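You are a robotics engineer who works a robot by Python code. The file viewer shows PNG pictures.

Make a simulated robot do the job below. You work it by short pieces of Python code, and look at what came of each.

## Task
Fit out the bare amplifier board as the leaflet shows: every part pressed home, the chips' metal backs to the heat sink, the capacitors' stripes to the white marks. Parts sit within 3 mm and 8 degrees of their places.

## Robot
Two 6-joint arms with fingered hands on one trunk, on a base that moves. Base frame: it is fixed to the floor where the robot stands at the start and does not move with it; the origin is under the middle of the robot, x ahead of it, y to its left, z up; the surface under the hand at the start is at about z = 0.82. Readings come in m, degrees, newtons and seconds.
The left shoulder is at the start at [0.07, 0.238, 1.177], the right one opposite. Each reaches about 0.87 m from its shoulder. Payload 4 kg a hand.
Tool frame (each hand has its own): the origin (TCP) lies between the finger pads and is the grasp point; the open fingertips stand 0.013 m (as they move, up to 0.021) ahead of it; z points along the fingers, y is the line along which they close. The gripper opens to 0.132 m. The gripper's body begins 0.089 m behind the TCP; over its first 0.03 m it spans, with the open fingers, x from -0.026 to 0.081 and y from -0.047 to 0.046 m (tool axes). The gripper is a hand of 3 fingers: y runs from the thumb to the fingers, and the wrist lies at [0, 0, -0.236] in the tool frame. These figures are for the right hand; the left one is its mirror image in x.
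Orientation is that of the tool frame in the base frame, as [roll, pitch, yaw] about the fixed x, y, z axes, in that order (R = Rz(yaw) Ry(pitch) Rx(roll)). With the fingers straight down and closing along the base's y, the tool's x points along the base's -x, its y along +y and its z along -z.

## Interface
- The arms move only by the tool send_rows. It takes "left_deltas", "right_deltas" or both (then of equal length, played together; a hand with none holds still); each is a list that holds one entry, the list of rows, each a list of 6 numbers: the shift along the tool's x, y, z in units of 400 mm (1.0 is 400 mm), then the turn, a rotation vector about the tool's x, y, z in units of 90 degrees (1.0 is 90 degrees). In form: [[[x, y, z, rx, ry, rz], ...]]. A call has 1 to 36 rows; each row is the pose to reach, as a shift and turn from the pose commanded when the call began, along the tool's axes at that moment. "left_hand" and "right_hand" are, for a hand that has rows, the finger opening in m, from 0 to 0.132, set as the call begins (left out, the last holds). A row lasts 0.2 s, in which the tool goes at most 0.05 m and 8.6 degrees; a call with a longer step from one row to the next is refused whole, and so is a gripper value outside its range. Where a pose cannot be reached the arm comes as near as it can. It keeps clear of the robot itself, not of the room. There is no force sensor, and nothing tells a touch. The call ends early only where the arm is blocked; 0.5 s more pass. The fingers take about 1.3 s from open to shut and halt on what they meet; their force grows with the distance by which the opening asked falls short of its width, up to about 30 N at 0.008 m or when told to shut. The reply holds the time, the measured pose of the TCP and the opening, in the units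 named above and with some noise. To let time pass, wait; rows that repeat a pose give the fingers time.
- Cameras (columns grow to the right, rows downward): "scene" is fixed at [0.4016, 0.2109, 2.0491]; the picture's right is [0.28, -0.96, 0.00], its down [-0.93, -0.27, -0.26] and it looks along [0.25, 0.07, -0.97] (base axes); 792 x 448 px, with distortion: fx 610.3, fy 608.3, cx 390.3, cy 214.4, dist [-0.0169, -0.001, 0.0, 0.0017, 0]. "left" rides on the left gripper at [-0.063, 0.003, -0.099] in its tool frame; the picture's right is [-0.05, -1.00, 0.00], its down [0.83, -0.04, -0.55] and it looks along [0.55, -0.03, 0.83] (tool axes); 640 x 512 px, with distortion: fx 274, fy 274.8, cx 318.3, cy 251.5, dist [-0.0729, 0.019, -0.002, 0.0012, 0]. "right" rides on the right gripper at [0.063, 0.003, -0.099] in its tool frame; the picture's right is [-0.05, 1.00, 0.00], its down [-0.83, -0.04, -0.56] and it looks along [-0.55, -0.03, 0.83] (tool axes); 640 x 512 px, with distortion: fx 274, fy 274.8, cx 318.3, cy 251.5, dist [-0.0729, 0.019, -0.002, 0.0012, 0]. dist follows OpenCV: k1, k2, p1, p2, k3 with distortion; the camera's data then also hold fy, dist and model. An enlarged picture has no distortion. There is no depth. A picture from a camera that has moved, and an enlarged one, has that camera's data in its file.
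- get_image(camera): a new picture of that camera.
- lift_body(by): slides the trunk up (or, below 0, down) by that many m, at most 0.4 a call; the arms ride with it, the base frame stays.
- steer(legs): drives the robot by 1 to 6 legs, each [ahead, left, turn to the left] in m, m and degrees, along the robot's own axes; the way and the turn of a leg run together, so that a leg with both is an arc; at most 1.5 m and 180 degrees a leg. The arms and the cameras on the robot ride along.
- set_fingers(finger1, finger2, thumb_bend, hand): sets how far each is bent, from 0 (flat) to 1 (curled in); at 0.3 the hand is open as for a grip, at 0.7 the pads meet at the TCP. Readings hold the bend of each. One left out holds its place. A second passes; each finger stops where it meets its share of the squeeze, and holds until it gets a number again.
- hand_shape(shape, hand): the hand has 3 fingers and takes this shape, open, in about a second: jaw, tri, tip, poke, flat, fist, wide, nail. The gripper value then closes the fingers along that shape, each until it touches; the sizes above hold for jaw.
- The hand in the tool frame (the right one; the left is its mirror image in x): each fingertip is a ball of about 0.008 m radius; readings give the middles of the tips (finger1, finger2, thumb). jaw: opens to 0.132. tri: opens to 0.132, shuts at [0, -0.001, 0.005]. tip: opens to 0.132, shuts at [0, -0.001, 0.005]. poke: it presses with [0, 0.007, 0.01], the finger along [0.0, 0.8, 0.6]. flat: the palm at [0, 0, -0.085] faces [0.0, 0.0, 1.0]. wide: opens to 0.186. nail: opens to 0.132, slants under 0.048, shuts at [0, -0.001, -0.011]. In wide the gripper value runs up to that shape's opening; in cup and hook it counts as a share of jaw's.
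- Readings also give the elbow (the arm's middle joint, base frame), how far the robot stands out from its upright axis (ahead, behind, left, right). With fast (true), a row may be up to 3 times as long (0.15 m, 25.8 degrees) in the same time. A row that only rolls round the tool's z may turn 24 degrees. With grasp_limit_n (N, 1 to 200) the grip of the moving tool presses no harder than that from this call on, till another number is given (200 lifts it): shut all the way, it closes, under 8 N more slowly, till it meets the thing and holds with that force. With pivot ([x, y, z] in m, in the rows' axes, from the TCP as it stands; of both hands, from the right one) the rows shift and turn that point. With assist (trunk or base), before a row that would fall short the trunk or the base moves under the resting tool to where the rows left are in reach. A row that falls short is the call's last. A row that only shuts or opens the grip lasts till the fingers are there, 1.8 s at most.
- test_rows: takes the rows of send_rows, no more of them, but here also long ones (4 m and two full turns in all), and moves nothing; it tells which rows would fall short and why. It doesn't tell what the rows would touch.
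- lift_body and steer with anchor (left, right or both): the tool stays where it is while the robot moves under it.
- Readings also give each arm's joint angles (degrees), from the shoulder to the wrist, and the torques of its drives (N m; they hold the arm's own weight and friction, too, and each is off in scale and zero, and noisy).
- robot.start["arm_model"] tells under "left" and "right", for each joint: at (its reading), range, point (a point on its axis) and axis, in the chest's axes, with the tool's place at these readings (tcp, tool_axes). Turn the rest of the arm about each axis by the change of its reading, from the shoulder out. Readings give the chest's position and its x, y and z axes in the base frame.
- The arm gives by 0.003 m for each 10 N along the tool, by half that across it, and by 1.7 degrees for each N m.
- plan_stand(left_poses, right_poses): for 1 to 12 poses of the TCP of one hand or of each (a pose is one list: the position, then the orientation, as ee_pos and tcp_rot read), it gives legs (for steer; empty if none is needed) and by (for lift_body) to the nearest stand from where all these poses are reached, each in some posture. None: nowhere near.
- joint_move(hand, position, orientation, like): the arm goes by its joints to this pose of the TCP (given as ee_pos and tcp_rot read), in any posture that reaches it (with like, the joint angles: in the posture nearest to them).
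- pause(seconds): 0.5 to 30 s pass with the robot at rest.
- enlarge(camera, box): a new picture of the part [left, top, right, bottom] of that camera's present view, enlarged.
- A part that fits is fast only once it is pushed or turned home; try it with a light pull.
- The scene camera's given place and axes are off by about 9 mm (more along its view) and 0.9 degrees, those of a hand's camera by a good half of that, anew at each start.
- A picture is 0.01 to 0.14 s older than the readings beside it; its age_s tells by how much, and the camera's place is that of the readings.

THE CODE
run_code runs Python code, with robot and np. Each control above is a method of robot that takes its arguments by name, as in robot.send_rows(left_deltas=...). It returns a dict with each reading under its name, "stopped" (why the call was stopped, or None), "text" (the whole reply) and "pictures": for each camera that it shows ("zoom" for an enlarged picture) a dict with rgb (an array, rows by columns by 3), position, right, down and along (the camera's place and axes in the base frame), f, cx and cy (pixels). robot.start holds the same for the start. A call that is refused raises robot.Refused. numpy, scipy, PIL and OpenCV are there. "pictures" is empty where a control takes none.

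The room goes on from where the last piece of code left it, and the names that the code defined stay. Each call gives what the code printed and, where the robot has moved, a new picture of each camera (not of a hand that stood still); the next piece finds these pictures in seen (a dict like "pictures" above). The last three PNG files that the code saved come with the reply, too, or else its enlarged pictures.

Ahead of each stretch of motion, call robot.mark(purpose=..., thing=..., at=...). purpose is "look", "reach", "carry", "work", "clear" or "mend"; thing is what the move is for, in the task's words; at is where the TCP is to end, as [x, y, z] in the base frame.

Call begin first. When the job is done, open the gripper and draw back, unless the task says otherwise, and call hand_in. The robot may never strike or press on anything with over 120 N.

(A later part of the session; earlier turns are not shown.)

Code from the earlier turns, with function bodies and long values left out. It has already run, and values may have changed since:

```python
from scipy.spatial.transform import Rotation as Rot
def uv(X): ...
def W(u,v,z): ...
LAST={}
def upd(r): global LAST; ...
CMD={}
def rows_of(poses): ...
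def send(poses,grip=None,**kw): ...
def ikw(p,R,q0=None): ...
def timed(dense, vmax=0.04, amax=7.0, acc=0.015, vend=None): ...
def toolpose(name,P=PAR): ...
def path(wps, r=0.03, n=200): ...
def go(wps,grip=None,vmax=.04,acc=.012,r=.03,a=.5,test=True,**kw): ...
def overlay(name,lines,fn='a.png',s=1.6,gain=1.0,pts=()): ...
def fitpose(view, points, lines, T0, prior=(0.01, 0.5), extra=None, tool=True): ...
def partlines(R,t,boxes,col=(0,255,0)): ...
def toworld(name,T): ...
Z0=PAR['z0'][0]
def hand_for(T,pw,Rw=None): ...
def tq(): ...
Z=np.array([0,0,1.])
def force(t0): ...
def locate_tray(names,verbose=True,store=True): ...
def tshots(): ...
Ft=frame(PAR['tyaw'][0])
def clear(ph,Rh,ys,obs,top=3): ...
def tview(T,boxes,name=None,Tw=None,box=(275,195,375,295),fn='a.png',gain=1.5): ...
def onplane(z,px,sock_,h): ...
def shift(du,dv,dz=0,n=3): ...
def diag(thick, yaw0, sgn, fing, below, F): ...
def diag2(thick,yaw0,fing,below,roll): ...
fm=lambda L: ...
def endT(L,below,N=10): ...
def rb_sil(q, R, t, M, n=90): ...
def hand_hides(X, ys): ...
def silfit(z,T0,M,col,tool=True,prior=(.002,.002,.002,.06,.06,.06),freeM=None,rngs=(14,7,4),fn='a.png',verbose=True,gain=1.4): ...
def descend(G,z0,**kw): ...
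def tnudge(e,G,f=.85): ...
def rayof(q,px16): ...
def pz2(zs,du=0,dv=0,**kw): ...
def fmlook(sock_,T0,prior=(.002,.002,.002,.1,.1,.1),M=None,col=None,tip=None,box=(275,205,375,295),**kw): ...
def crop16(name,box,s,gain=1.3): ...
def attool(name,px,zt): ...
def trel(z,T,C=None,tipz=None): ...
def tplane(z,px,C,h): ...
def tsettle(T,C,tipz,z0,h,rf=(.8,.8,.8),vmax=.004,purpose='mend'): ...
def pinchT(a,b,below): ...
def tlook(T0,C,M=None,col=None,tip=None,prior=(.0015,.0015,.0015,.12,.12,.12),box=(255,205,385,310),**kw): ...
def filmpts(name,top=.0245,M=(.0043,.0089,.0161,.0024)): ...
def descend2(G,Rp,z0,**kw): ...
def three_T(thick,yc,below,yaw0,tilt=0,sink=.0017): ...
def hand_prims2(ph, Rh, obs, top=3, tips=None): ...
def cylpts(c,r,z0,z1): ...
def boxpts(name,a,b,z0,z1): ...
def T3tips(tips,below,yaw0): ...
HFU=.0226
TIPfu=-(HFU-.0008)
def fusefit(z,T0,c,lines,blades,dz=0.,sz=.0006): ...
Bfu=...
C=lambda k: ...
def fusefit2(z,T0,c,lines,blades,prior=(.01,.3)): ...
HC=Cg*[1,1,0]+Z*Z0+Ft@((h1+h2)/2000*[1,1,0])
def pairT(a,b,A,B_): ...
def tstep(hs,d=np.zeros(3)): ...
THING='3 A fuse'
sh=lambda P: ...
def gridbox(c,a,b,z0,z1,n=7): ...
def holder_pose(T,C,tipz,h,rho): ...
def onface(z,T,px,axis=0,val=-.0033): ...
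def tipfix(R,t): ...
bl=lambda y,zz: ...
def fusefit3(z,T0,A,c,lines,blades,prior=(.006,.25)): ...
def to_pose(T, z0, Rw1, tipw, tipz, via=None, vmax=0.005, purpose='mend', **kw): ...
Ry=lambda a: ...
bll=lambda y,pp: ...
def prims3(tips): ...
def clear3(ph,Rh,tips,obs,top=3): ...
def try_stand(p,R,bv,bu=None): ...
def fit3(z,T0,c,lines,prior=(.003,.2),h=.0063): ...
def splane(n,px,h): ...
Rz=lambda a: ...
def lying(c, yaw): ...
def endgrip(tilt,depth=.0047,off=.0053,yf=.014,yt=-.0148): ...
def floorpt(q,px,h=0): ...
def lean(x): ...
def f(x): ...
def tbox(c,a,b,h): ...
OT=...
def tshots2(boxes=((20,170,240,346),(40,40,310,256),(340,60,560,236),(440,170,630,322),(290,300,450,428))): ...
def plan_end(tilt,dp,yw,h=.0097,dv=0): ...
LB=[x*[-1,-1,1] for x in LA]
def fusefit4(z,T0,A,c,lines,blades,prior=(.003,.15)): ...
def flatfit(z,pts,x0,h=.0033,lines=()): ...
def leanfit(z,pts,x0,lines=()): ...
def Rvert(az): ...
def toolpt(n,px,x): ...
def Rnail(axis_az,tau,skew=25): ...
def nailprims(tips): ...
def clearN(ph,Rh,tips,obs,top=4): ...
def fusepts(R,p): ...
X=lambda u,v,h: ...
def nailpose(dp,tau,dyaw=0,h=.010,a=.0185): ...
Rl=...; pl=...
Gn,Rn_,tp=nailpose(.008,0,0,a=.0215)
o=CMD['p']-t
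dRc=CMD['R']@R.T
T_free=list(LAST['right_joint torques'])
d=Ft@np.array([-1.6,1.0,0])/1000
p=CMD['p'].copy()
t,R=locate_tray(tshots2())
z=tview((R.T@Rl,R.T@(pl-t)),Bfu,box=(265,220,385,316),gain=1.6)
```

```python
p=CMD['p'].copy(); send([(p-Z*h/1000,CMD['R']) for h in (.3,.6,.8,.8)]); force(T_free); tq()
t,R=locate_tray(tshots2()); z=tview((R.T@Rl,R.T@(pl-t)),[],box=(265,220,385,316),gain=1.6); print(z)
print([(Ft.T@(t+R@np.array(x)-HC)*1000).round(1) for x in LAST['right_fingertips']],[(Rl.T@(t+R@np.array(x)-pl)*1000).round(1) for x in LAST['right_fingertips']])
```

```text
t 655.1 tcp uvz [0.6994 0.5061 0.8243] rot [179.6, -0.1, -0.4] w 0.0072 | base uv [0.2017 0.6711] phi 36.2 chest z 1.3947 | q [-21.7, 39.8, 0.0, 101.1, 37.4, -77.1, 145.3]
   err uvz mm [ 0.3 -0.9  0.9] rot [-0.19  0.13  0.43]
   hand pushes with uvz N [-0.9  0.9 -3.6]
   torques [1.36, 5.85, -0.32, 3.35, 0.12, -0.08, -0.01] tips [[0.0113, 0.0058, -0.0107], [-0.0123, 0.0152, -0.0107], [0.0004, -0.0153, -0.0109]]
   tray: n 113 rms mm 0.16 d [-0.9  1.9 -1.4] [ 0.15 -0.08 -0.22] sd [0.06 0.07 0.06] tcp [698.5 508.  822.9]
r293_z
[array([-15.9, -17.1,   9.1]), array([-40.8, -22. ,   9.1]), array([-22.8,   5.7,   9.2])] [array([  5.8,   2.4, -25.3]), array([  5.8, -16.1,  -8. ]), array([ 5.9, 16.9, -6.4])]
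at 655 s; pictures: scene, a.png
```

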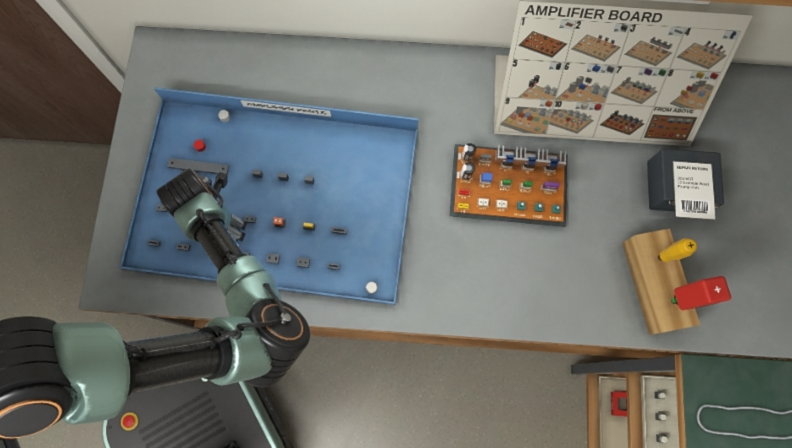

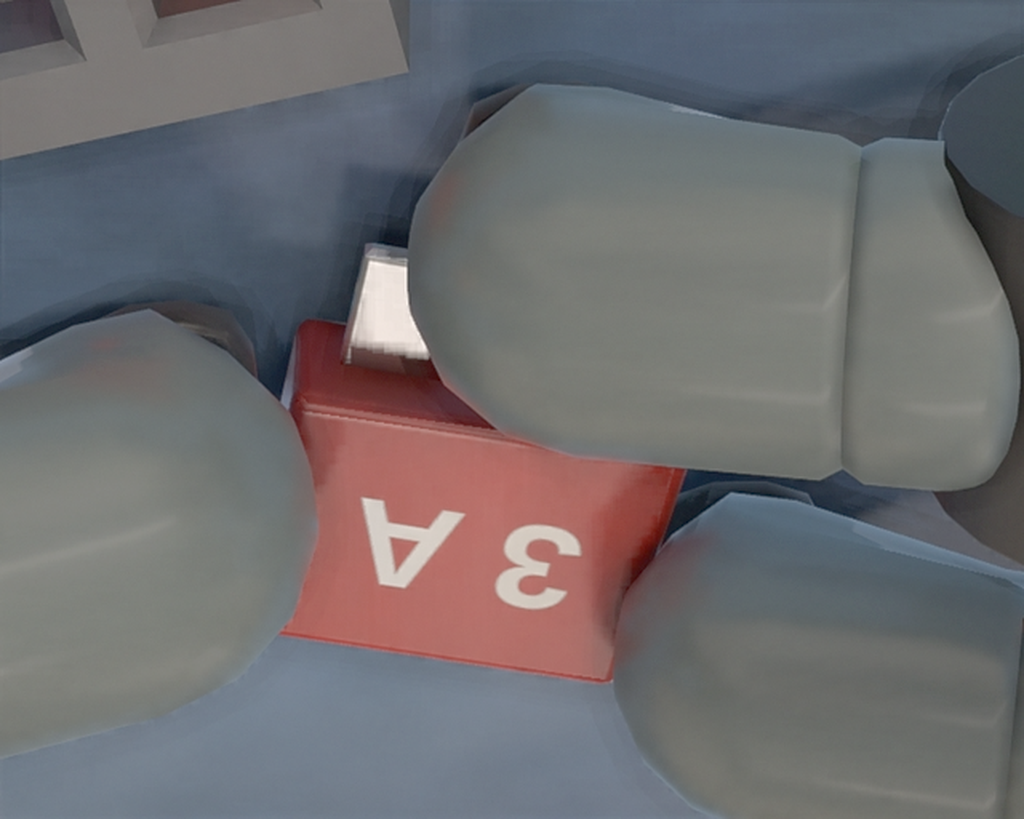

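```python
Tl=(R.T@Rl,R.T@(pl-t)); p=CMD['p'].copy(); robot.mark(purpose='mend',thing=THING,at=list(p+Z*.013))
send([(p+Z*h/1000,CMD['R']) for h in (1,2,3,4,5,6.5,9,12,14)]); tq()
t,R=locate_tray(tshots2()); z=tview((R.T@Rl,R.T@(pl-t)),Bfu,box=(265,220,385,316),gain=1.6); print(z)
```

```text
t 657.1 tcp uvz [0.7    0.5073 0.8377] rot [179.6, -0.1, -0.4] w 0.0067 | base uv [0.2017 0.6711] phi 36.2 chest z 1.3946 | q [-22.9, 42.5, 0.0, 103.9, 39.3, -77.8, 147.6]
   err uvz mm [0.8 0.3 0.3] rot [-0.19  0.13  0.43]
   torques [2.6, 7.61, -0.26, 4.0, -0.01, -0.16, 0.04] tips [[0.0121, 0.0055, -0.0093], [-0.0123, 0.0152, -0.0107], [0.0004, -0.0153, -0.0109]]
   tray: n 120 rms mm 0.18 d [-2.3  0.5 -0.3] [ 0.14 -0.09 -0.2 ] sd [0.05 0.08 0.07] tcp [697.7 507.8 837.4]
r294_z
at 657 s; pictures: scene, right, a.png
```

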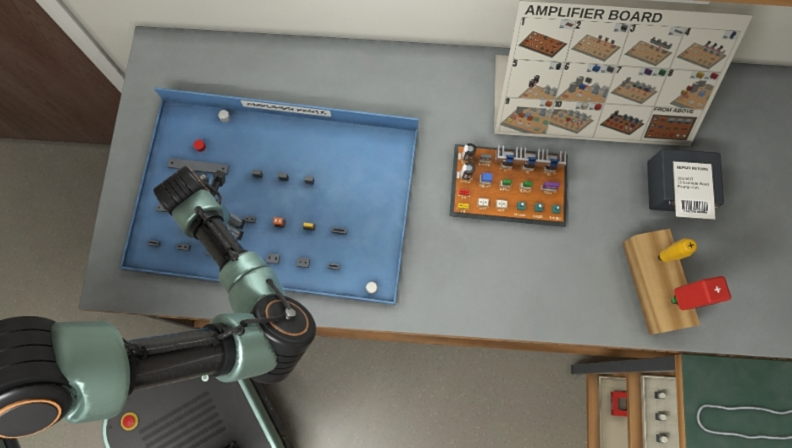

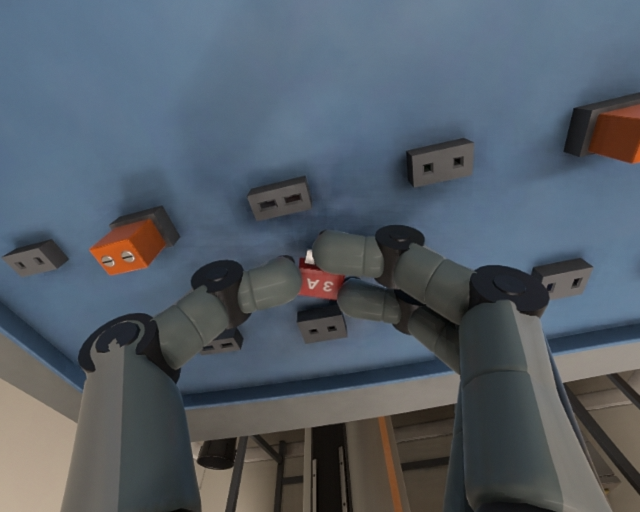

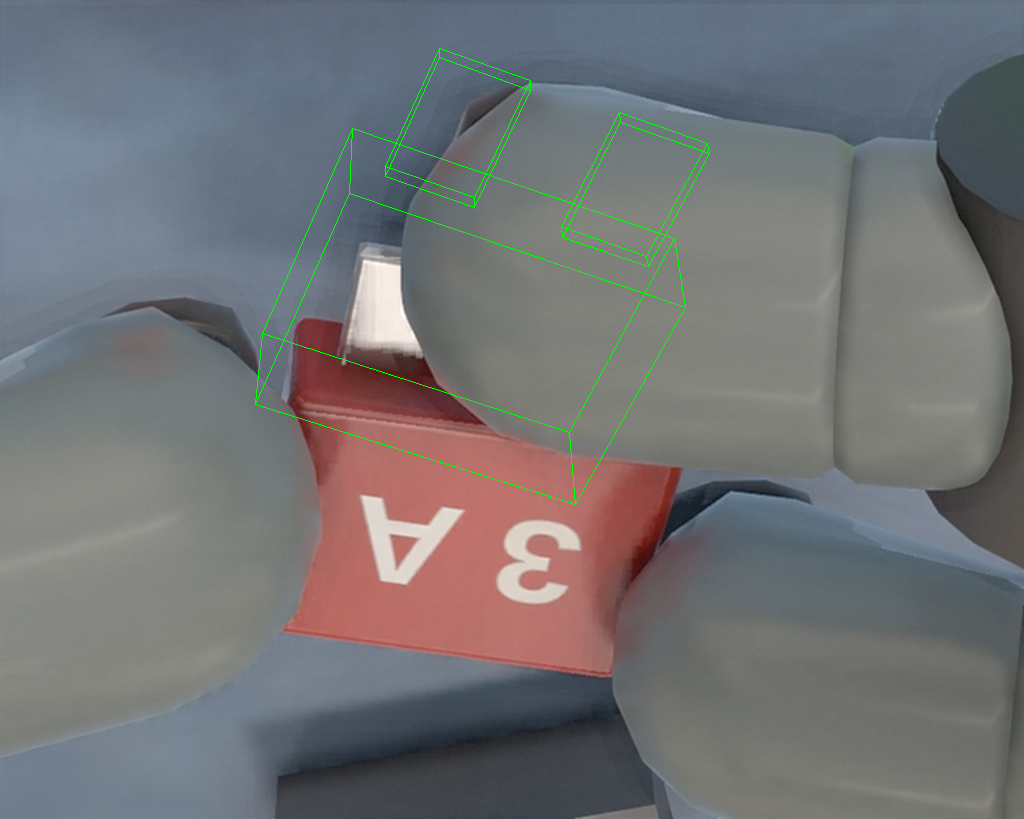

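```python
T0=(Rz(-11)@Tl[0],Tl[1]+[0,0,0])
P_=[(X_,px) for X_,px in zip(LB,[(358,495),(462,508),(381,582),(408,585)])]+[(C('b++'),(296,400)),(C('b-+'),(299,316)),(C('t+-'),(612,680))]
Tnl=fitpose(z,P_,[(C('t++'),C('t+-'),(290,632)),(C('t+-'),C('b+-'),(680,470))],T0,prior=(.004,.2),extra=lambda R_,t_:[(t_[2]-Tl[1][2])/.0004])
print(Tnl[0].round(2),[(Tnl[0].T@(np.array(x)-Tnl[1])*1000).round(1) for x in LAST['right_fingertips']])
overlay(z,partlines(*toworld(z,Tnl),Bfu),'a.png',gain=1.6)
Rlay=Ft@Rz(90)@Ry(-90); play=HC+Ft@[0,-.007,.011]; Rh=Rlay@Tnl[0].T; ph=play-Rh@Tnl[1]
print(uv(ph),Rot.from_matrix(Rh).as_euler('xyz',degrees=True).round(1),ikw(ph,Rh)[0].round(0),clearN(ph,Rh,LAST['right_fingertips'],{k:v for k,v in OT.items() if k!='fuse'},5))
Te=endgrip(52,depth=.0045,off=0); Rp_=Rlay@Te[0].T; G_=play-Rp_@Te[1]; print(ikw(G_,Rp_,[-20,40,0,100,40,-70,20])[0].round(0),clear(G_,Rp_,(.02,.02,-.021),{k:v for k,v in OT.items() if k!='fuse'},4))
```

```text
res [ 2.9 -0.8  2.5  0.3 -2.  -0.5 -2.2 -0.3 -2.5 -0.1 -0.3  0.1  0.8  0.1 -1.1 -1.1 -0.3  0.1  0.2 -0.   0.1  0.   2.2]
t mm [-13.8  -2.6  -4.2] sd [0.3 0.1 0.3] rot sd [0.7 0.7 0.4]
[[-0.02  0.25 -0.97]
 [-0.   -0.97 -0.25]
 [-1.    0.    0.02]] [array([  4.7,  -1.4, -27.2]), array([  6.4, -16.9,  -6. ]), array([  6.6,  15.8, -10.7])]
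[0.7239 0.5237 0.8312] [-179.7    1.   114.2] [-15.  37.   0.  98.  35. -82.  28.] [(3.3, 'holder', 'f1 tip'), (7.2, 'floor', 'f1 tip'), (17.4, 't1', 'f1 dip'), (22.0, 'capA', 'th dip'), (43.2, 'g2', 'f2 tip')]
[-30.  50.   0.  74. 128. -50. -48.] [(np.float64(0.2), 'floor', 'th nail'), (np.float64(7.4), 'holder', 'th tip'), (np.float64(24.1), 'capA', 'th dip'), (np.float64(27.0), 'g2', 'th dip')]
at 657 s; pictures: a.png
```

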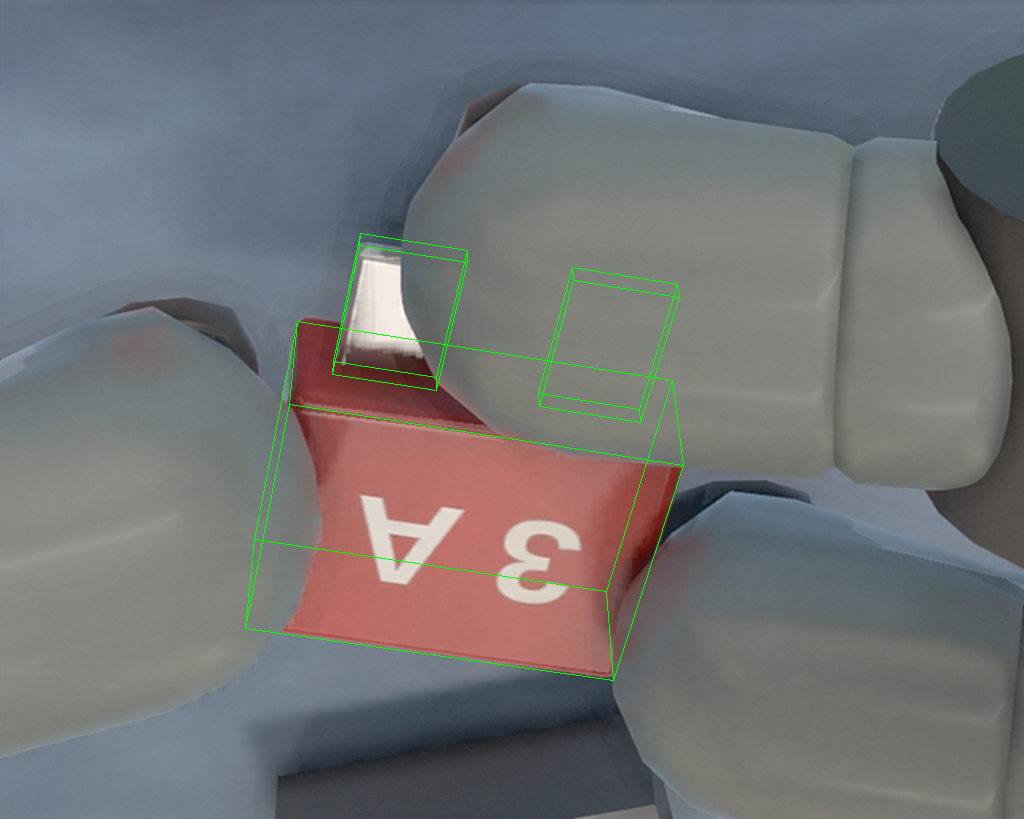

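```python
import inspect
print(Tnl, uv(HC), Bfu, TIPfu, HFU)
r=robot.get_image(camera='right'); r2=robot.get_image(camera='scene')
from PIL import Image
Image.fromarray(r['pictures']['right']['rgb']).save('cur_r.png'); Image.fromarray(r2['pictures']['scene']['rgb']).save('cur_s.png')
```

```text
(array([[-0.0171,  0.2475, -0.9687],
       [-0.0045, -0.9689, -0.2475],
       [-0.9998,  0.0002,  0.0177]]), array([-0.0138, -0.0026, -0.0042])) [0.7247 0.5167 0.8246] [(-0.0033, 0.0033, -0.0094, 0.0094, -0.0143, 0), (-0.0005, 0.0005, -0.0075, -0.0025, -0.0218, -0.0143), (-0.0005, 0.0005, 0.0025, 0.0075, -0.0218, -0.0143)] -0.0218 0.0226
at 657 s; pictures: cur_r.png, cur_s.png
```

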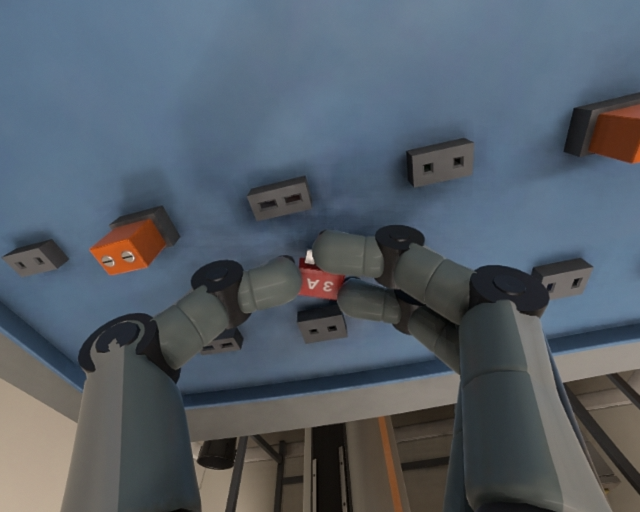

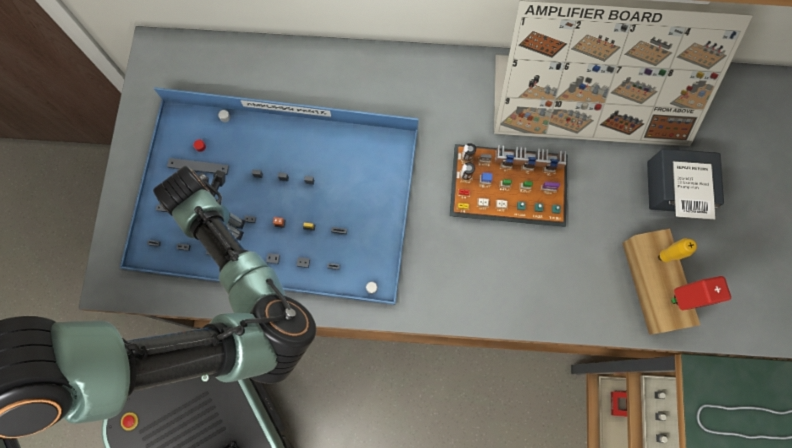

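```python
Rlay=Ft@Rz(90)@Ry(-90); play=HC*[1,1,0]+Z*Z0+Ft@[0,-.007,.011]
ph,Rh=hand_for(Tnl,play,Rlay); print(uv(ph),Rot.from_matrix(Rh).as_euler('xyz',degrees=True))
tips=LAST['right_fingertips']
obs={k:v for k,v in OT.items() if k!='fuse'}
print(clearN(ph,Rh,tips,obs))
t,R=toolpose('r294_z'); dcal=CMD['p']-t; dRcal=CMD['R']@R.T; print(dcal*1000,np.degrees(Rot.from_matrix(dRcal).as_rotvec()))
wps=[(CMD['p']+Z*.012,CMD['R']),(ph+dcal+Z*.022,Rh),(ph+dcal+Z*.006,Rh)]
poses=timed(path(wps,.008),vmax=.02,acc=.005); print(len(poses))
print(min(clearN(p,R_,tips,obs)[0] for p,R_ in poses))
print(robot.test_rows(right_deltas=[rows_of(poses)])['text'])
```

```text
[0.7239 0.5237 0.8312] [-179.7406    0.9777  114.2483]
[(3.3, 'holder', 'f1 tip'), (7.2, 'floor', 'f1 tip'), (17.4, 't1', 'f1 dip'), (22.0, 'capA', 'th dip')]
[ 1.5993 -0.5051 -0.0604] [ 0.0563 -0.0277 -0.2252]
22
(7.5, 'holder', 'f1 tip')
every row is in reach
right fingertips at the last pose, as now bent (base frame): [[0.61, 0.669, 0.846], [0.628, 0.651, 0.847], [0.596, 0.649, 0.847]]
at 657 s; pictures: scene
```

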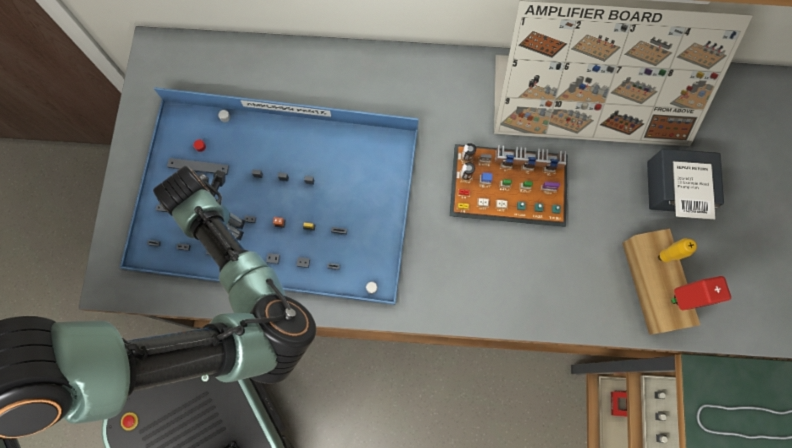

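```python
robot.mark(purpose='mend',thing=THING,at=list(wps[-1][0]))
send(poses)
names=tshots(); t,R=locate_tray(names)
z=tview(Tnl,Bfu,Tw=(Rlay,play),box=(265,215,385,325))
Rw,pw=toworld(z,Tnl); print((Ft.T@(pw-play)*1000).round(1),np.degrees(Rot.from_matrix(Ft.T@Rw@Rlay.T@Ft).as_rotvec()).round(1))
```

```text
t 661.8 tcp uvz [0.726  0.5218 0.8366] rot [-179.6, 1.1, 114.7] w 0.0068 | base uv [0.2017 0.6711] phi 36.2 chest z 1.3946 | q [-15.4, 38.1, 0.0, 98.8, 36.2, -82.4, 28.4]
   err uvz mm [ 0.6 -1.1 -0.6] rot [-0.15  0.11  0.45]
   tray: n 29 rms mm 0.14 d [-1.4  1.7 -1. ] [-0.03 -0.02 -0.06] sd [0.12 0.12 0.26] tcp [724.6 523.5 835.6]
[ 0.7 -0.1  4.4] [-0.2  0.1  0.4]
at 662 s; pictures: scene, right, a.png
```

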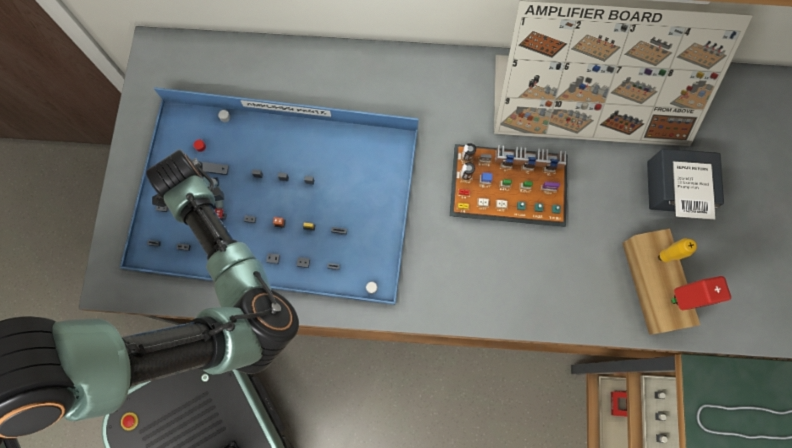

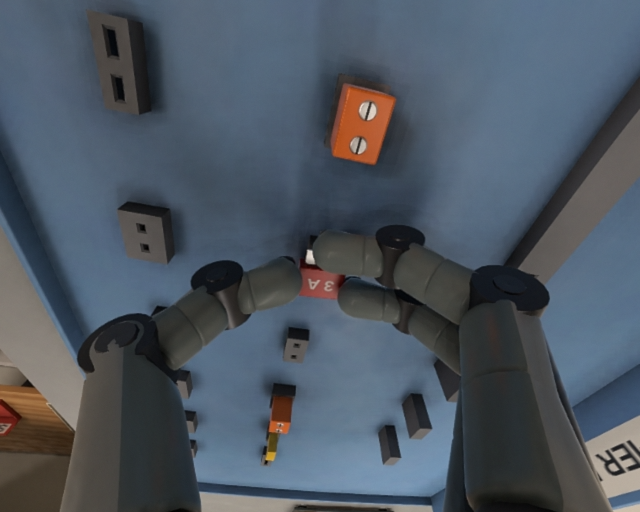

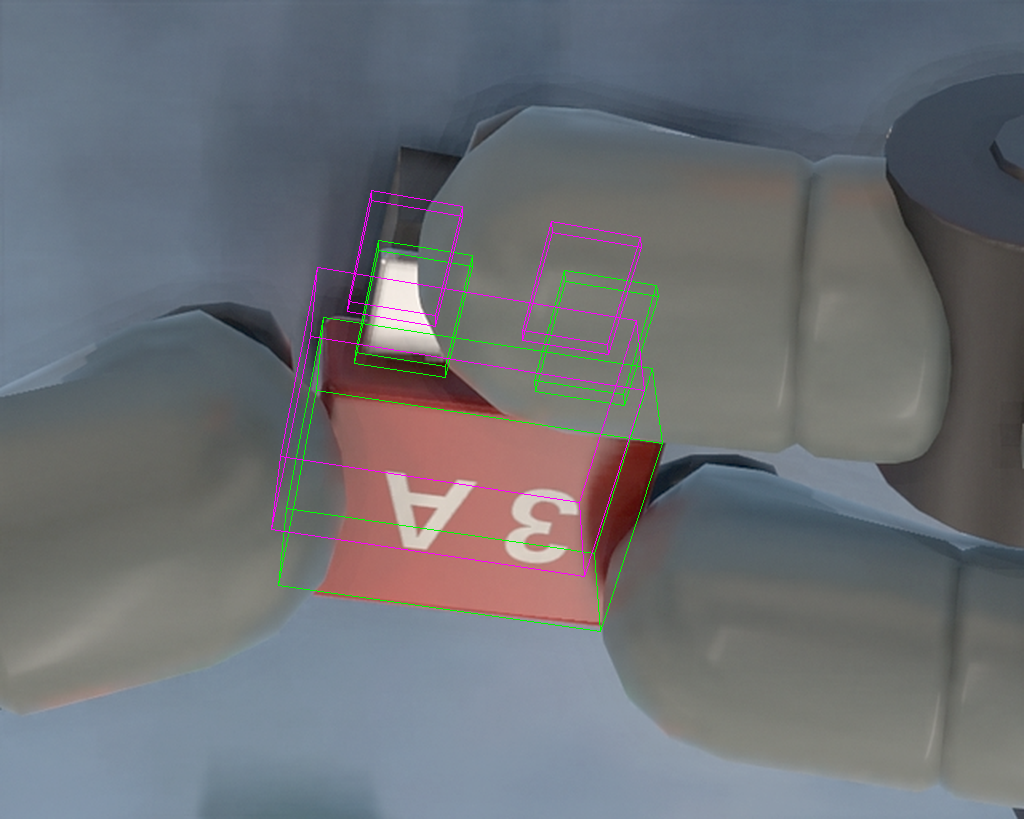

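```python
p=CMD['p'].copy(); R=CMD['R']; d=Ft@np.array([-.0006,0,-.0044])
robot.mark(purpose='mend',thing=THING,at=list(p+d))
T_free=list(LAST['right_joint torques'])
send([(p+d*k,R) for k in (.3,.6,.85,1)]); force(T_free)
names=tshots(); t,R=locate_tray(names)
z=tview(Tnl,Bfu,Tw=(Rlay,play),box=(265,215,385,325))
Rw,pw=toworld(z,Tnl); print((Ft.T@(pw-play)*1000).round(1),np.degrees(Rot.from_matrix(Ft.T@Rw@Rlay.T@Ft).as_rotvec()).round(1))
```

```text
t 662.9 tcp uvz [0.7248 0.5218 0.8327] rot [-179.6, 1.1, 114.7] w 0.0068 | base uv [0.2017 0.6711] phi 36.2 chest z 1.3946 | q [-15.2, 37.5, 0.0, 98.3, 35.7, -82.2, 28.0]
   err uvz mm [-0.  -1.1 -0.1] rot [-0.15  0.11  0.45]
   hand pushes with uvz N [-0.  -0.   0.3]
   tray: n 29 rms mm 0.14 d [-0.3  2.1 -0.4] [-0.03 -0.02 -0.05] sd [0.12 0.12 0.26] tcp [724.5 523.9 832.3]
[0.6 0.3 1.1] [-0.2  0.1  0.4]
at 663 s; pictures: scene, right, a.png
```

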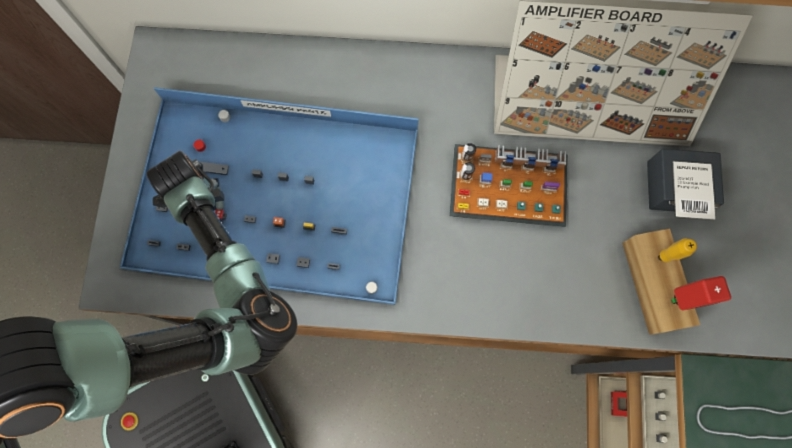

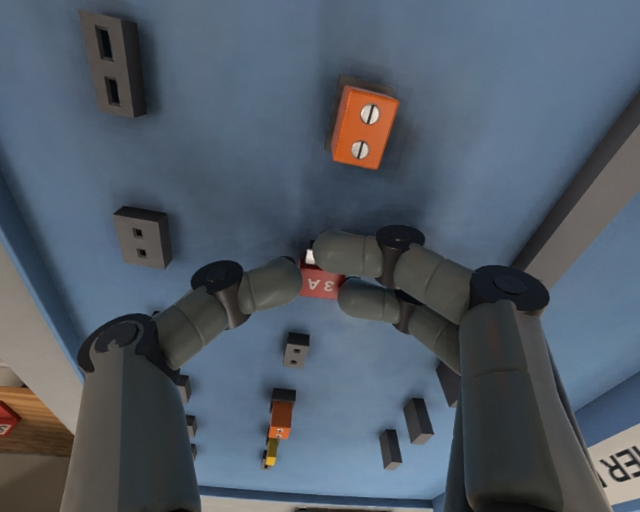

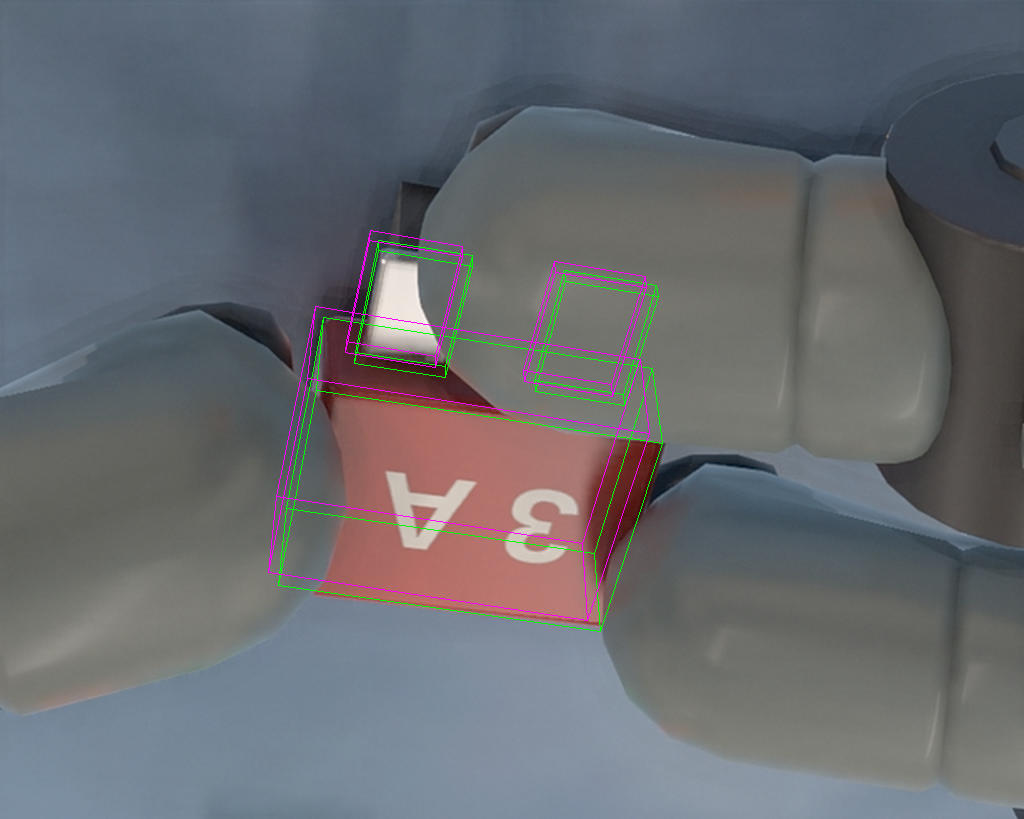

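```python
p=CMD['p'].copy(); R=CMD['R']; d=Ft@np.array([-.0003,0,-.0014])
send([(p+d*k,R) for k in (.6,1)]); force(T_free)
send([(p+d,R)]*2,grip=.032,grasp_limit_n=5); tq()
names=tshots(); t,R=locate_tray(names)
z=tview(Tnl,Bfu,Tw=(Rlay,play),box=(255,205,395,335))
```

```text
t 663.7 tcp uvz [0.7252 0.5229 0.832 ] rot [-179.6, 1.1, 114.7] w 0.007 | base uv [0.2017 0.6711] phi 36.2 chest z 1.3947 | q [-15.2, 37.1, 0.0, 98.1, 35.3, -82.1, 27.9]
   err uvz mm [0.7 0.1 0.6] rot [-0.15  0.11  0.45]
   hand pushes with uvz N [-0.5  0.9 -2.6]
t 665.3 tcp uvz [0.7248 0.5248 0.8312] rot [-179.5, 1.1, 114.7] w 0.0311 | base uv [0.2017 0.6711] phi 36.2 chest z 1.3946 | q [-15.0, 36.9, 0.0, 97.9, 35.2, -82.2, 27.8]
   err uvz mm [ 0.3  1.9 -0.2] rot [-0.17  0.21  0.45]
   torques [3.38, 7.57, -0.39, 4.35, -0.08, -0.11, 0.06] tips [[0.0123, 0.0238, -0.012], [-0.0118, 0.024, -0.0106], [0.0, -0.0248, -0.0116]]
   tray: n 36 rms mm 0.19 d [-0.9  0.6 -1. ] [-0.05 -0.07 -0.06] sd [0.12 0.11 0.26] tcp [723.9 525.4 830.2]
at 665 s; pictures: scene, right, a.png
```

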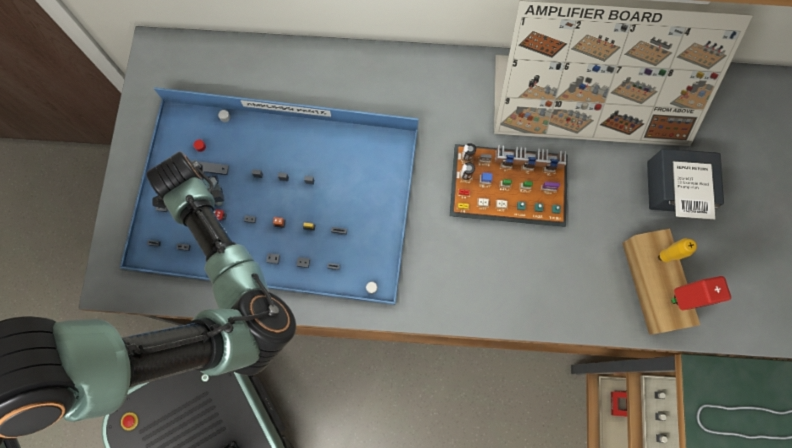

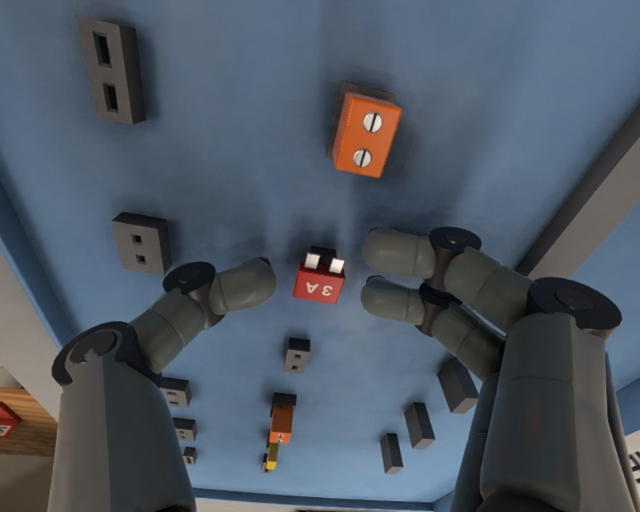

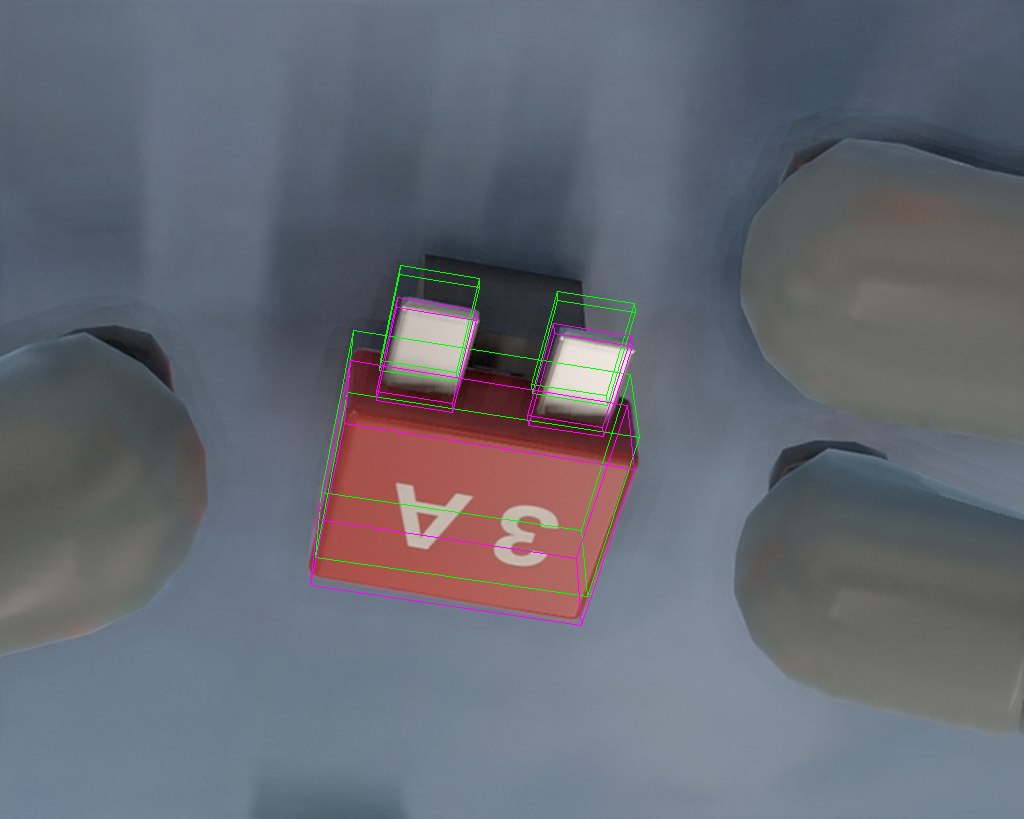

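```python
for tilt in (45,52,58):
    Te=endgrip(tilt,depth=.0045,off=0,yf=.0149,yt=-.0156)
    p1,R1=hand_for(Te,play,Rlay)
    tipsO=[[.012,-.0075,-.0083],[-.012,.022,.006],[0,-.023,.0035]]
    print('tilt',tilt,uv(p1),'wrist dir',uv(-R1[:,2]).round(2),'x',uv(R1[:,0]).round(2),clear3(p1,R1,tipsO,obs,4)); print('  ik',ikw(p1,R1))
    tipsC=[[.012,-.0075,-.0083],[-.012,.0149,.0056],[0,-.0156,.0043]]
    for yaw in (0,180):
        Rw=Ft@Rz(yaw); pw=HC*[1,1,0]+Z*(Z0+HFU); p2,R2=hand_for(Te,pw,Rw)
        print('   yaw',yaw,uv(p2),'wrist',uv(-R2[:,2]).round(2),clear3(p2,R2,tipsC,obs,3),'cam',uv(p2+R2@[.063,0,-.099]),'body',uv(p2+R2@[.081,.047,-.089]),uv(p2+R2@[.081,-.047,-.089])); print('      ik',ikw(p2,R2))
print({k:(uv(v.min(0)),uv(v.max(0))) for k,v in obs.items()})
print([ (j['range']) for j in robot.start['arm_model']['right']['joints']] if 'joints' in robot.start['arm_model']['right'] else robot.start['arm_model']['right'])
```

```text
tilt 45 [0.7226 0.5148 0.8431] wrist dir [-0.06 -0.71  0.71] x [-0.35  0.68  0.65] [(0.4, 'floor', 'th tip'), (8.8, 'holder', 'th tip'), (24.7, 'capA', 'th mid'), (32.5, 'g2', 'th mid')]
  ik (array([-32.7603,  52.9875,   0.    ,  81.021 , 119.3671, -43.3808, -35.5279]), np.float64(2.5673416392633467e-13))
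   yaw 0 [0.7322 0.5186 0.8421] wrist [0.71 0.02 0.71] [(2.4, 'holder', 'th tip'), (8.6, 'floor', 'f1 tip'), (18.5, 't1', 'th mid')] cam [0.8436 0.5429 0.87  ] body [0.8607 0.5049 0.8399] [0.836  0.5929 0.8618]
      ik (array([  32.0311,   27.9473,    0.    ,   26.3772,   30.9599, -109.0094,   77.017 ]), np.float64(5.415790278762714e-13))
   yaw 180 [0.7172 0.5148 0.8421] wrist [-0.71 -0.02  0.71] [(2.4, 'holder', 'th tip'), (8.7, 'floor', 'f1 tip'), (16.9, 'capA', 'f1 prox')] cam [0.6058 0.4905 0.87  ] body [0.5887 0.5284 0.8399] [0.6134 0.4404 0.8618]
      ik (array([-39.295 ,  23.0322,   0.    , 109.7847, -26.2648, -42.4175, -39.8103]), np.float64(2.173521687596117e-13))
tilt 52 [0.7226 0.5139 0.8431] wrist dir [-0.06 -0.79  0.62] x [-0.35  0.59  0.72] [(0.1, 'floor', 'th tip'), (8.8, 'holder', 'th tip'), (24.0, 'capA', 'th mid'), (30.9, 'g2', 'th mid')]
  ik (array([-29.8533,  49.8984,   0.    ,  73.7254, 128.4062, -50.1016, -46.5498]), np.float64(4.1806305343026845e-13))
   yaw 0 [0.7322 0.5186 0.843 ] wrist [0.62 0.02 0.79] [(2.4, 'holder', 'th tip'), (9.0, 'floor', 'th tip'), (18.8, 't1', 'th mid')] cam [0.8394 0.543  0.8842] body [0.86   0.5049 0.8566] [0.8329 0.593  0.875 ]
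      ik (array([  19.5371,   30.079 ,    0.    ,   48.9727,   38.4219, -110.6038,   85.5547]), np.float64(4.307729240604854e-13))
   yaw 180 [0.7172 0.5148 0.843 ] wrist [-0.62 -0.02  0.79] [(2.4, 'holder', 'th tip'), (9.0, 'floor', 'th tip'), (20.3, 't1', 'f2 mid')] cam [0.61   0.4904 0.8842] body [0.5894 0.5284 0.8566] [0.6165 0.4403 0.875 ]
      ik (array([-38.1579,  27.9666,   0.    , 112.0624, -12.4646, -48.5251, -45.7624]), np.float64(2.8424491875445815e-12))
tilt 58 [0.7225 0.5131 0.8431] wrist dir [-0.06 -0.85  0.53] x [-0.35  0.51  0.78] [(-0.1, 'floor', 'th tip'), (8.8, 'holder', 'th tip'), (23.5, 'capA', 'th mid'), (29.8, 'g2', 'th mid')]
  ik (array([-26.2774,  46.9498,   0.    ,  66.3715, 133.2956, -57.3907, -53.6276]), np.float64(2.9707354707221345e-13))
   yaw 0 [0.7322 0.5186 0.8438] wrist [0.53 0.03 0.85] [(2.4, 'holder', 'th tip'), (9.0, 'floor', 'th tip'), (19.2, 't1', 'th mid')] cam [0.8344 0.5431 0.8959] body [0.8578 0.505  0.8707] [0.8289 0.5931 0.886 ]
      ik (array([  12.6271,   31.8061,    0.    ,   60.9896,   41.6433, -108.378 ,   90.7958]), np.float64(5.004595146885756e-13))
   yaw 180 [0.7172 0.5148 0.8438] wrist [-0.53 -0.03  0.85] [(2.4, 'holder', 'th tip'), (9.0, 'floor', 'th tip'), (20.4, 't1', 'f2 mid')] cam [0.615  0.4903 0.8959] body [0.5916 0.5284 0.8707] [0.6205 0.4402 0.886 ]
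      ik (array([-36.6286,  32.2791,   0.    , 112.9854,  -1.7802, -53.4984, -49.0468]), np.float64(2.9740770045208074e-13))
{'holder': (array([0.715 , 0.5061, 0.8246]), array([0.7344, 0.5273, 0.8323])), 't1': (array([0.714 , 0.5685, 0.8246]), array([0.7391, 0.5889, 0.8481])), 'floor': (array([0.5748, 0.4753, 0.8246]), array([0.7863, 0.6302, 0.8246])), 'g2': (array([0.7127, 0.4441, 0.8246]), array([0.733 , 0.4652, 0.8323])), 'bridge': (array([0.641 , 0.5685, 0.8246]), array([0.6617, 0.5934, 0.8323])), 'capA': (array([0.6339, 0.5066, 0.8246]), array([0.6653, 0.5303, 0.8323]))}
{'at': [109.16, -22.07, 0.0, 4.75, 7.66, -112.35, -66.1], 'range': [[-66.0, 170.0], [-23.0, 147.0], [0.0, 0.0], [2.0, 144.0], [-164.0, 164.0], [-115.0, 115.0], [-172.0, 172.0]], 'point': [[0.0674, -0.1696, 0.0003], [0.0674, -0.2394, 0.0002], [0.1515, -0.2033, 0.0297], [0.3379, -0.1191, 0.1267], [0.4352, -0.0804, 0.1381], [0.6163, -0.0002, 0.2204], [0.6165, -0.0001, 0.1654]], 'axis': [[0.0, -1.0, -0.0015], [0.3302, 0.0014, -0.9439], [0.0, 0.0, 0.0], [0.3547, -0.9269, 0.1227], [0.8444, 0.3739, 0.3837], [0.405, -0.9143, -0.0004], [0.0032, 0.0019, -1.0]], 'slides': [False, False, False, False, False, False, False], 'tcp': [0.617, 0.0002, -0.0159], 'tool_axes': [[-1.0, 0.0001, -0.0032], [0.0001, 1.0, 0.0019], [0.0032, 0.0019, -1.0]]}
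at 665 s; pictures: none, as the robot has not moved
```

```python
Te=endgrip(56,depth=.0045,off=.0005,yf=.0149,yt=-.0156)
plyg=play+Ft@[.0002,.0003,0]
p1,R1=hand_for(Te,plyg,Rlay); print(uv(p1),ikw(p1,R1))
obs['fuse']=np.array([plyg+Rlay@[x,y,zz] for x in (-.0033,0,.0033) for y in np.linspace(-.0094,.0094,7) for zz in np.linspace(-.0143,0,6)])
obs['t2']=tbox(W(.7211,.3923,0),.0063,.009,.0235)
tipsN=LAST['right_fingertips']
wps=[(CMD['p']+Z*.022,CMD['R']),(p1+Z*.024,R1)]
dense=path([wps[0]],.01)[:-1]
# rise first, tilt after the nails are above the fuse
wps=[(CMD['p']+Z*.018,CMD['R']),(p1+Z*.026,R1)]
poses=timed(path(wps,.008),vmax=.02,acc=.005); print(len(poses))
print([clearN(p,R_,tipsN,obs)[0] for p,R_ in poses])
print(robot.test_rows(right_deltas=[rows_of(poses)])['text'])
```

```text
[0.7228 0.5137 0.8436] (array([-27.6291,  48.02  ,   0.    ,  69.0858, 131.9434, -54.7605, -51.3792]), np.float64(3.371389685760724e-13))
13
[(7.9, 'fuse', 'th tip'), (13.0, 'fuse', 'th tip'), (18.2, 'fuse', 'th tip'), (19.4, 'fuse', 'th tip'), (20.5, 'fuse', 'th tip'), (21.4, 'fuse', 'th tip'), (22.3, 'fuse', 'th tip'), (23.2, 'fuse', 'th tip'), (24.1, 'fuse', 'th tip'), (24.9, 'fuse', 'th tip'), (25.4, 'fuse', 'th tip'), (25.7, 'fuse', 'th tip'), (25.7, 'fuse', 'th tip')]
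every row is in reach
right fingertips at the last pose, as now bent (base frame): [[0.625, 0.65, 0.892], [0.636, 0.639, 0.873], [0.588, 0.627, 0.867]]
at 665 s; pictures: scene
```

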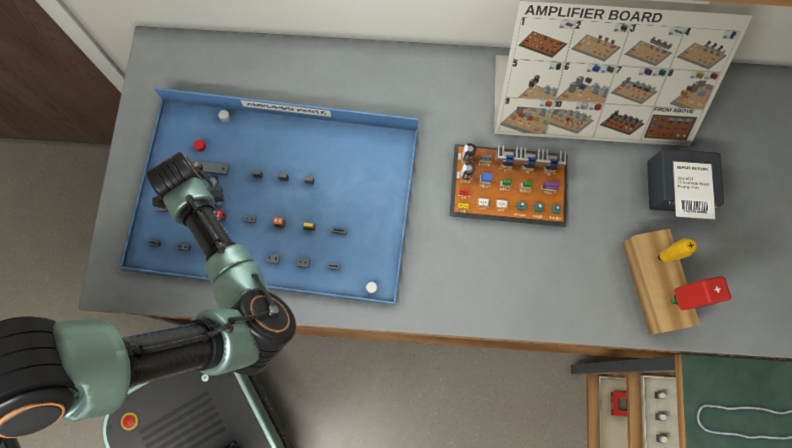

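```python
robot.mark(purpose='mend',thing=THING,at=list(p1))
send(poses)
upd(robot.set_fingers(finger1=.8,finger2=.62,thumb_bend=.63,hand='right')); print(LAST['right_shape'],LAST['right_bend'],LAST['right_fingertips'])
r=robot.get_image(camera='right'); Image.fromarray(r['pictures']['right']['rgb']).save('cur_r.png')
```

```text
t 668.2 tcp uvz [0.7225 0.5132 0.8681] rot [149.7, -49.8, 135.0] w 0.0311 | base uv [0.2017 0.6711] phi 36.2 chest z 1.3926 | q [-33.3, 53.5, 0.0, 75.5, 138.5, -51.4, -51.6]
   err uvz mm [-0.3 -0.5 -1.5] rot [ 0.1  -0.08  0.45]
fingers [0.68, 0.68, 0.58] [[0.0123, 0.0192, -0.008], [-0.0123, 0.0192, -0.0084], [0.0005, -0.0176, -0.0065]]
at 669 s; pictures: scene, right, cur_r.png
```

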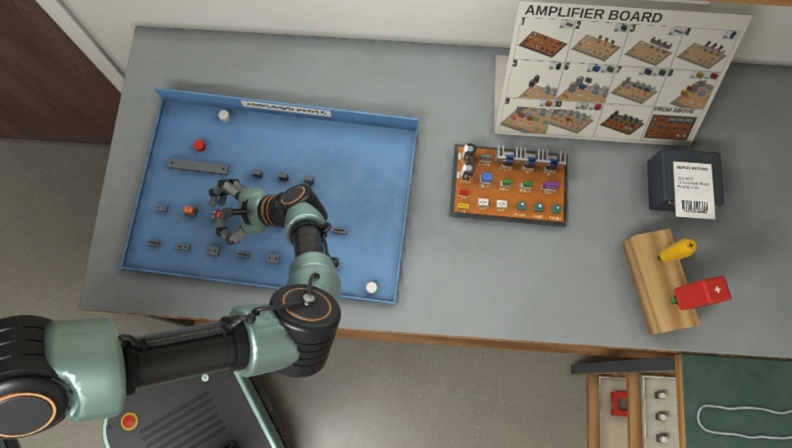

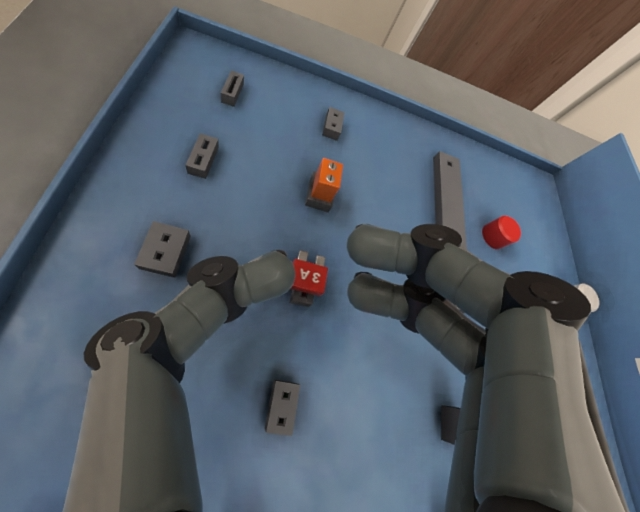

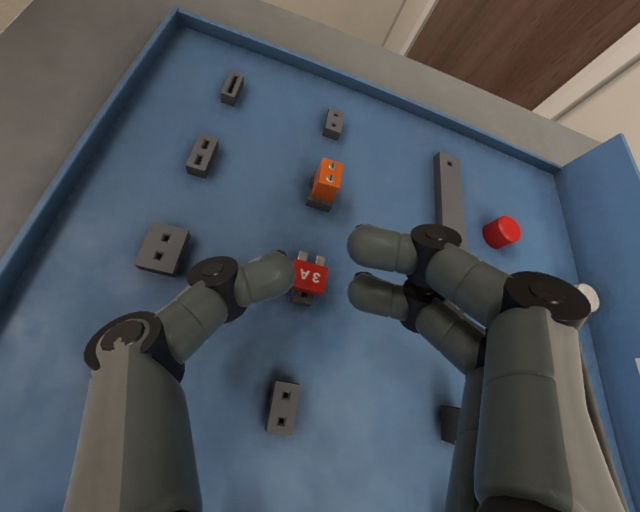

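```python
r=robot.get_image(camera='right'); print({k:r[k] for k in r if k in('clock','right_bend','right_fingertips','right_shape')}, r['text'][:300]); Image.fromarray(r['pictures']['right']['rgb']).save('cur_r.png')
```

```text
{} taken
at 669 s; pictures: cur_r.png
```

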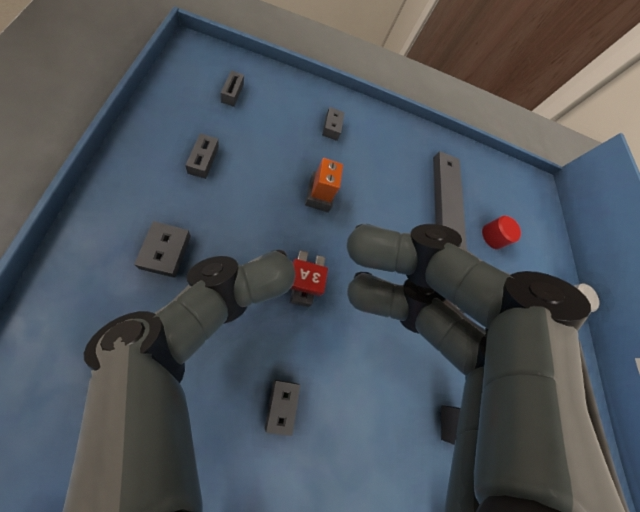

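```python
names=tshots2(((100,60,300,240),(260,80,420,220),(120,200,340,320),(220,340,360,460),(400,130,560,270)))
t,R=locate_tray(names)
z=tview(Te,Bfu,Tw=(Rlay,plyg),box=(255,230,365,320))
print((Ft.T@(t-p1)*1000).round(1),np.degrees(Rot.from_matrix(Ft.T@R@R1.T@Ft).as_rotvec()).round(1))
```

```text
tray: n 94 rms mm 0.18 d [-1.1  2.6  1.1] [-0.12  0.05  0.08] sd [0.1  0.11 0.19] tcp [721.3 516.  869.3]
[-1.5  2.3 25.7] [-0.  -0.   0.5]
at 669 s; pictures: a.png
```

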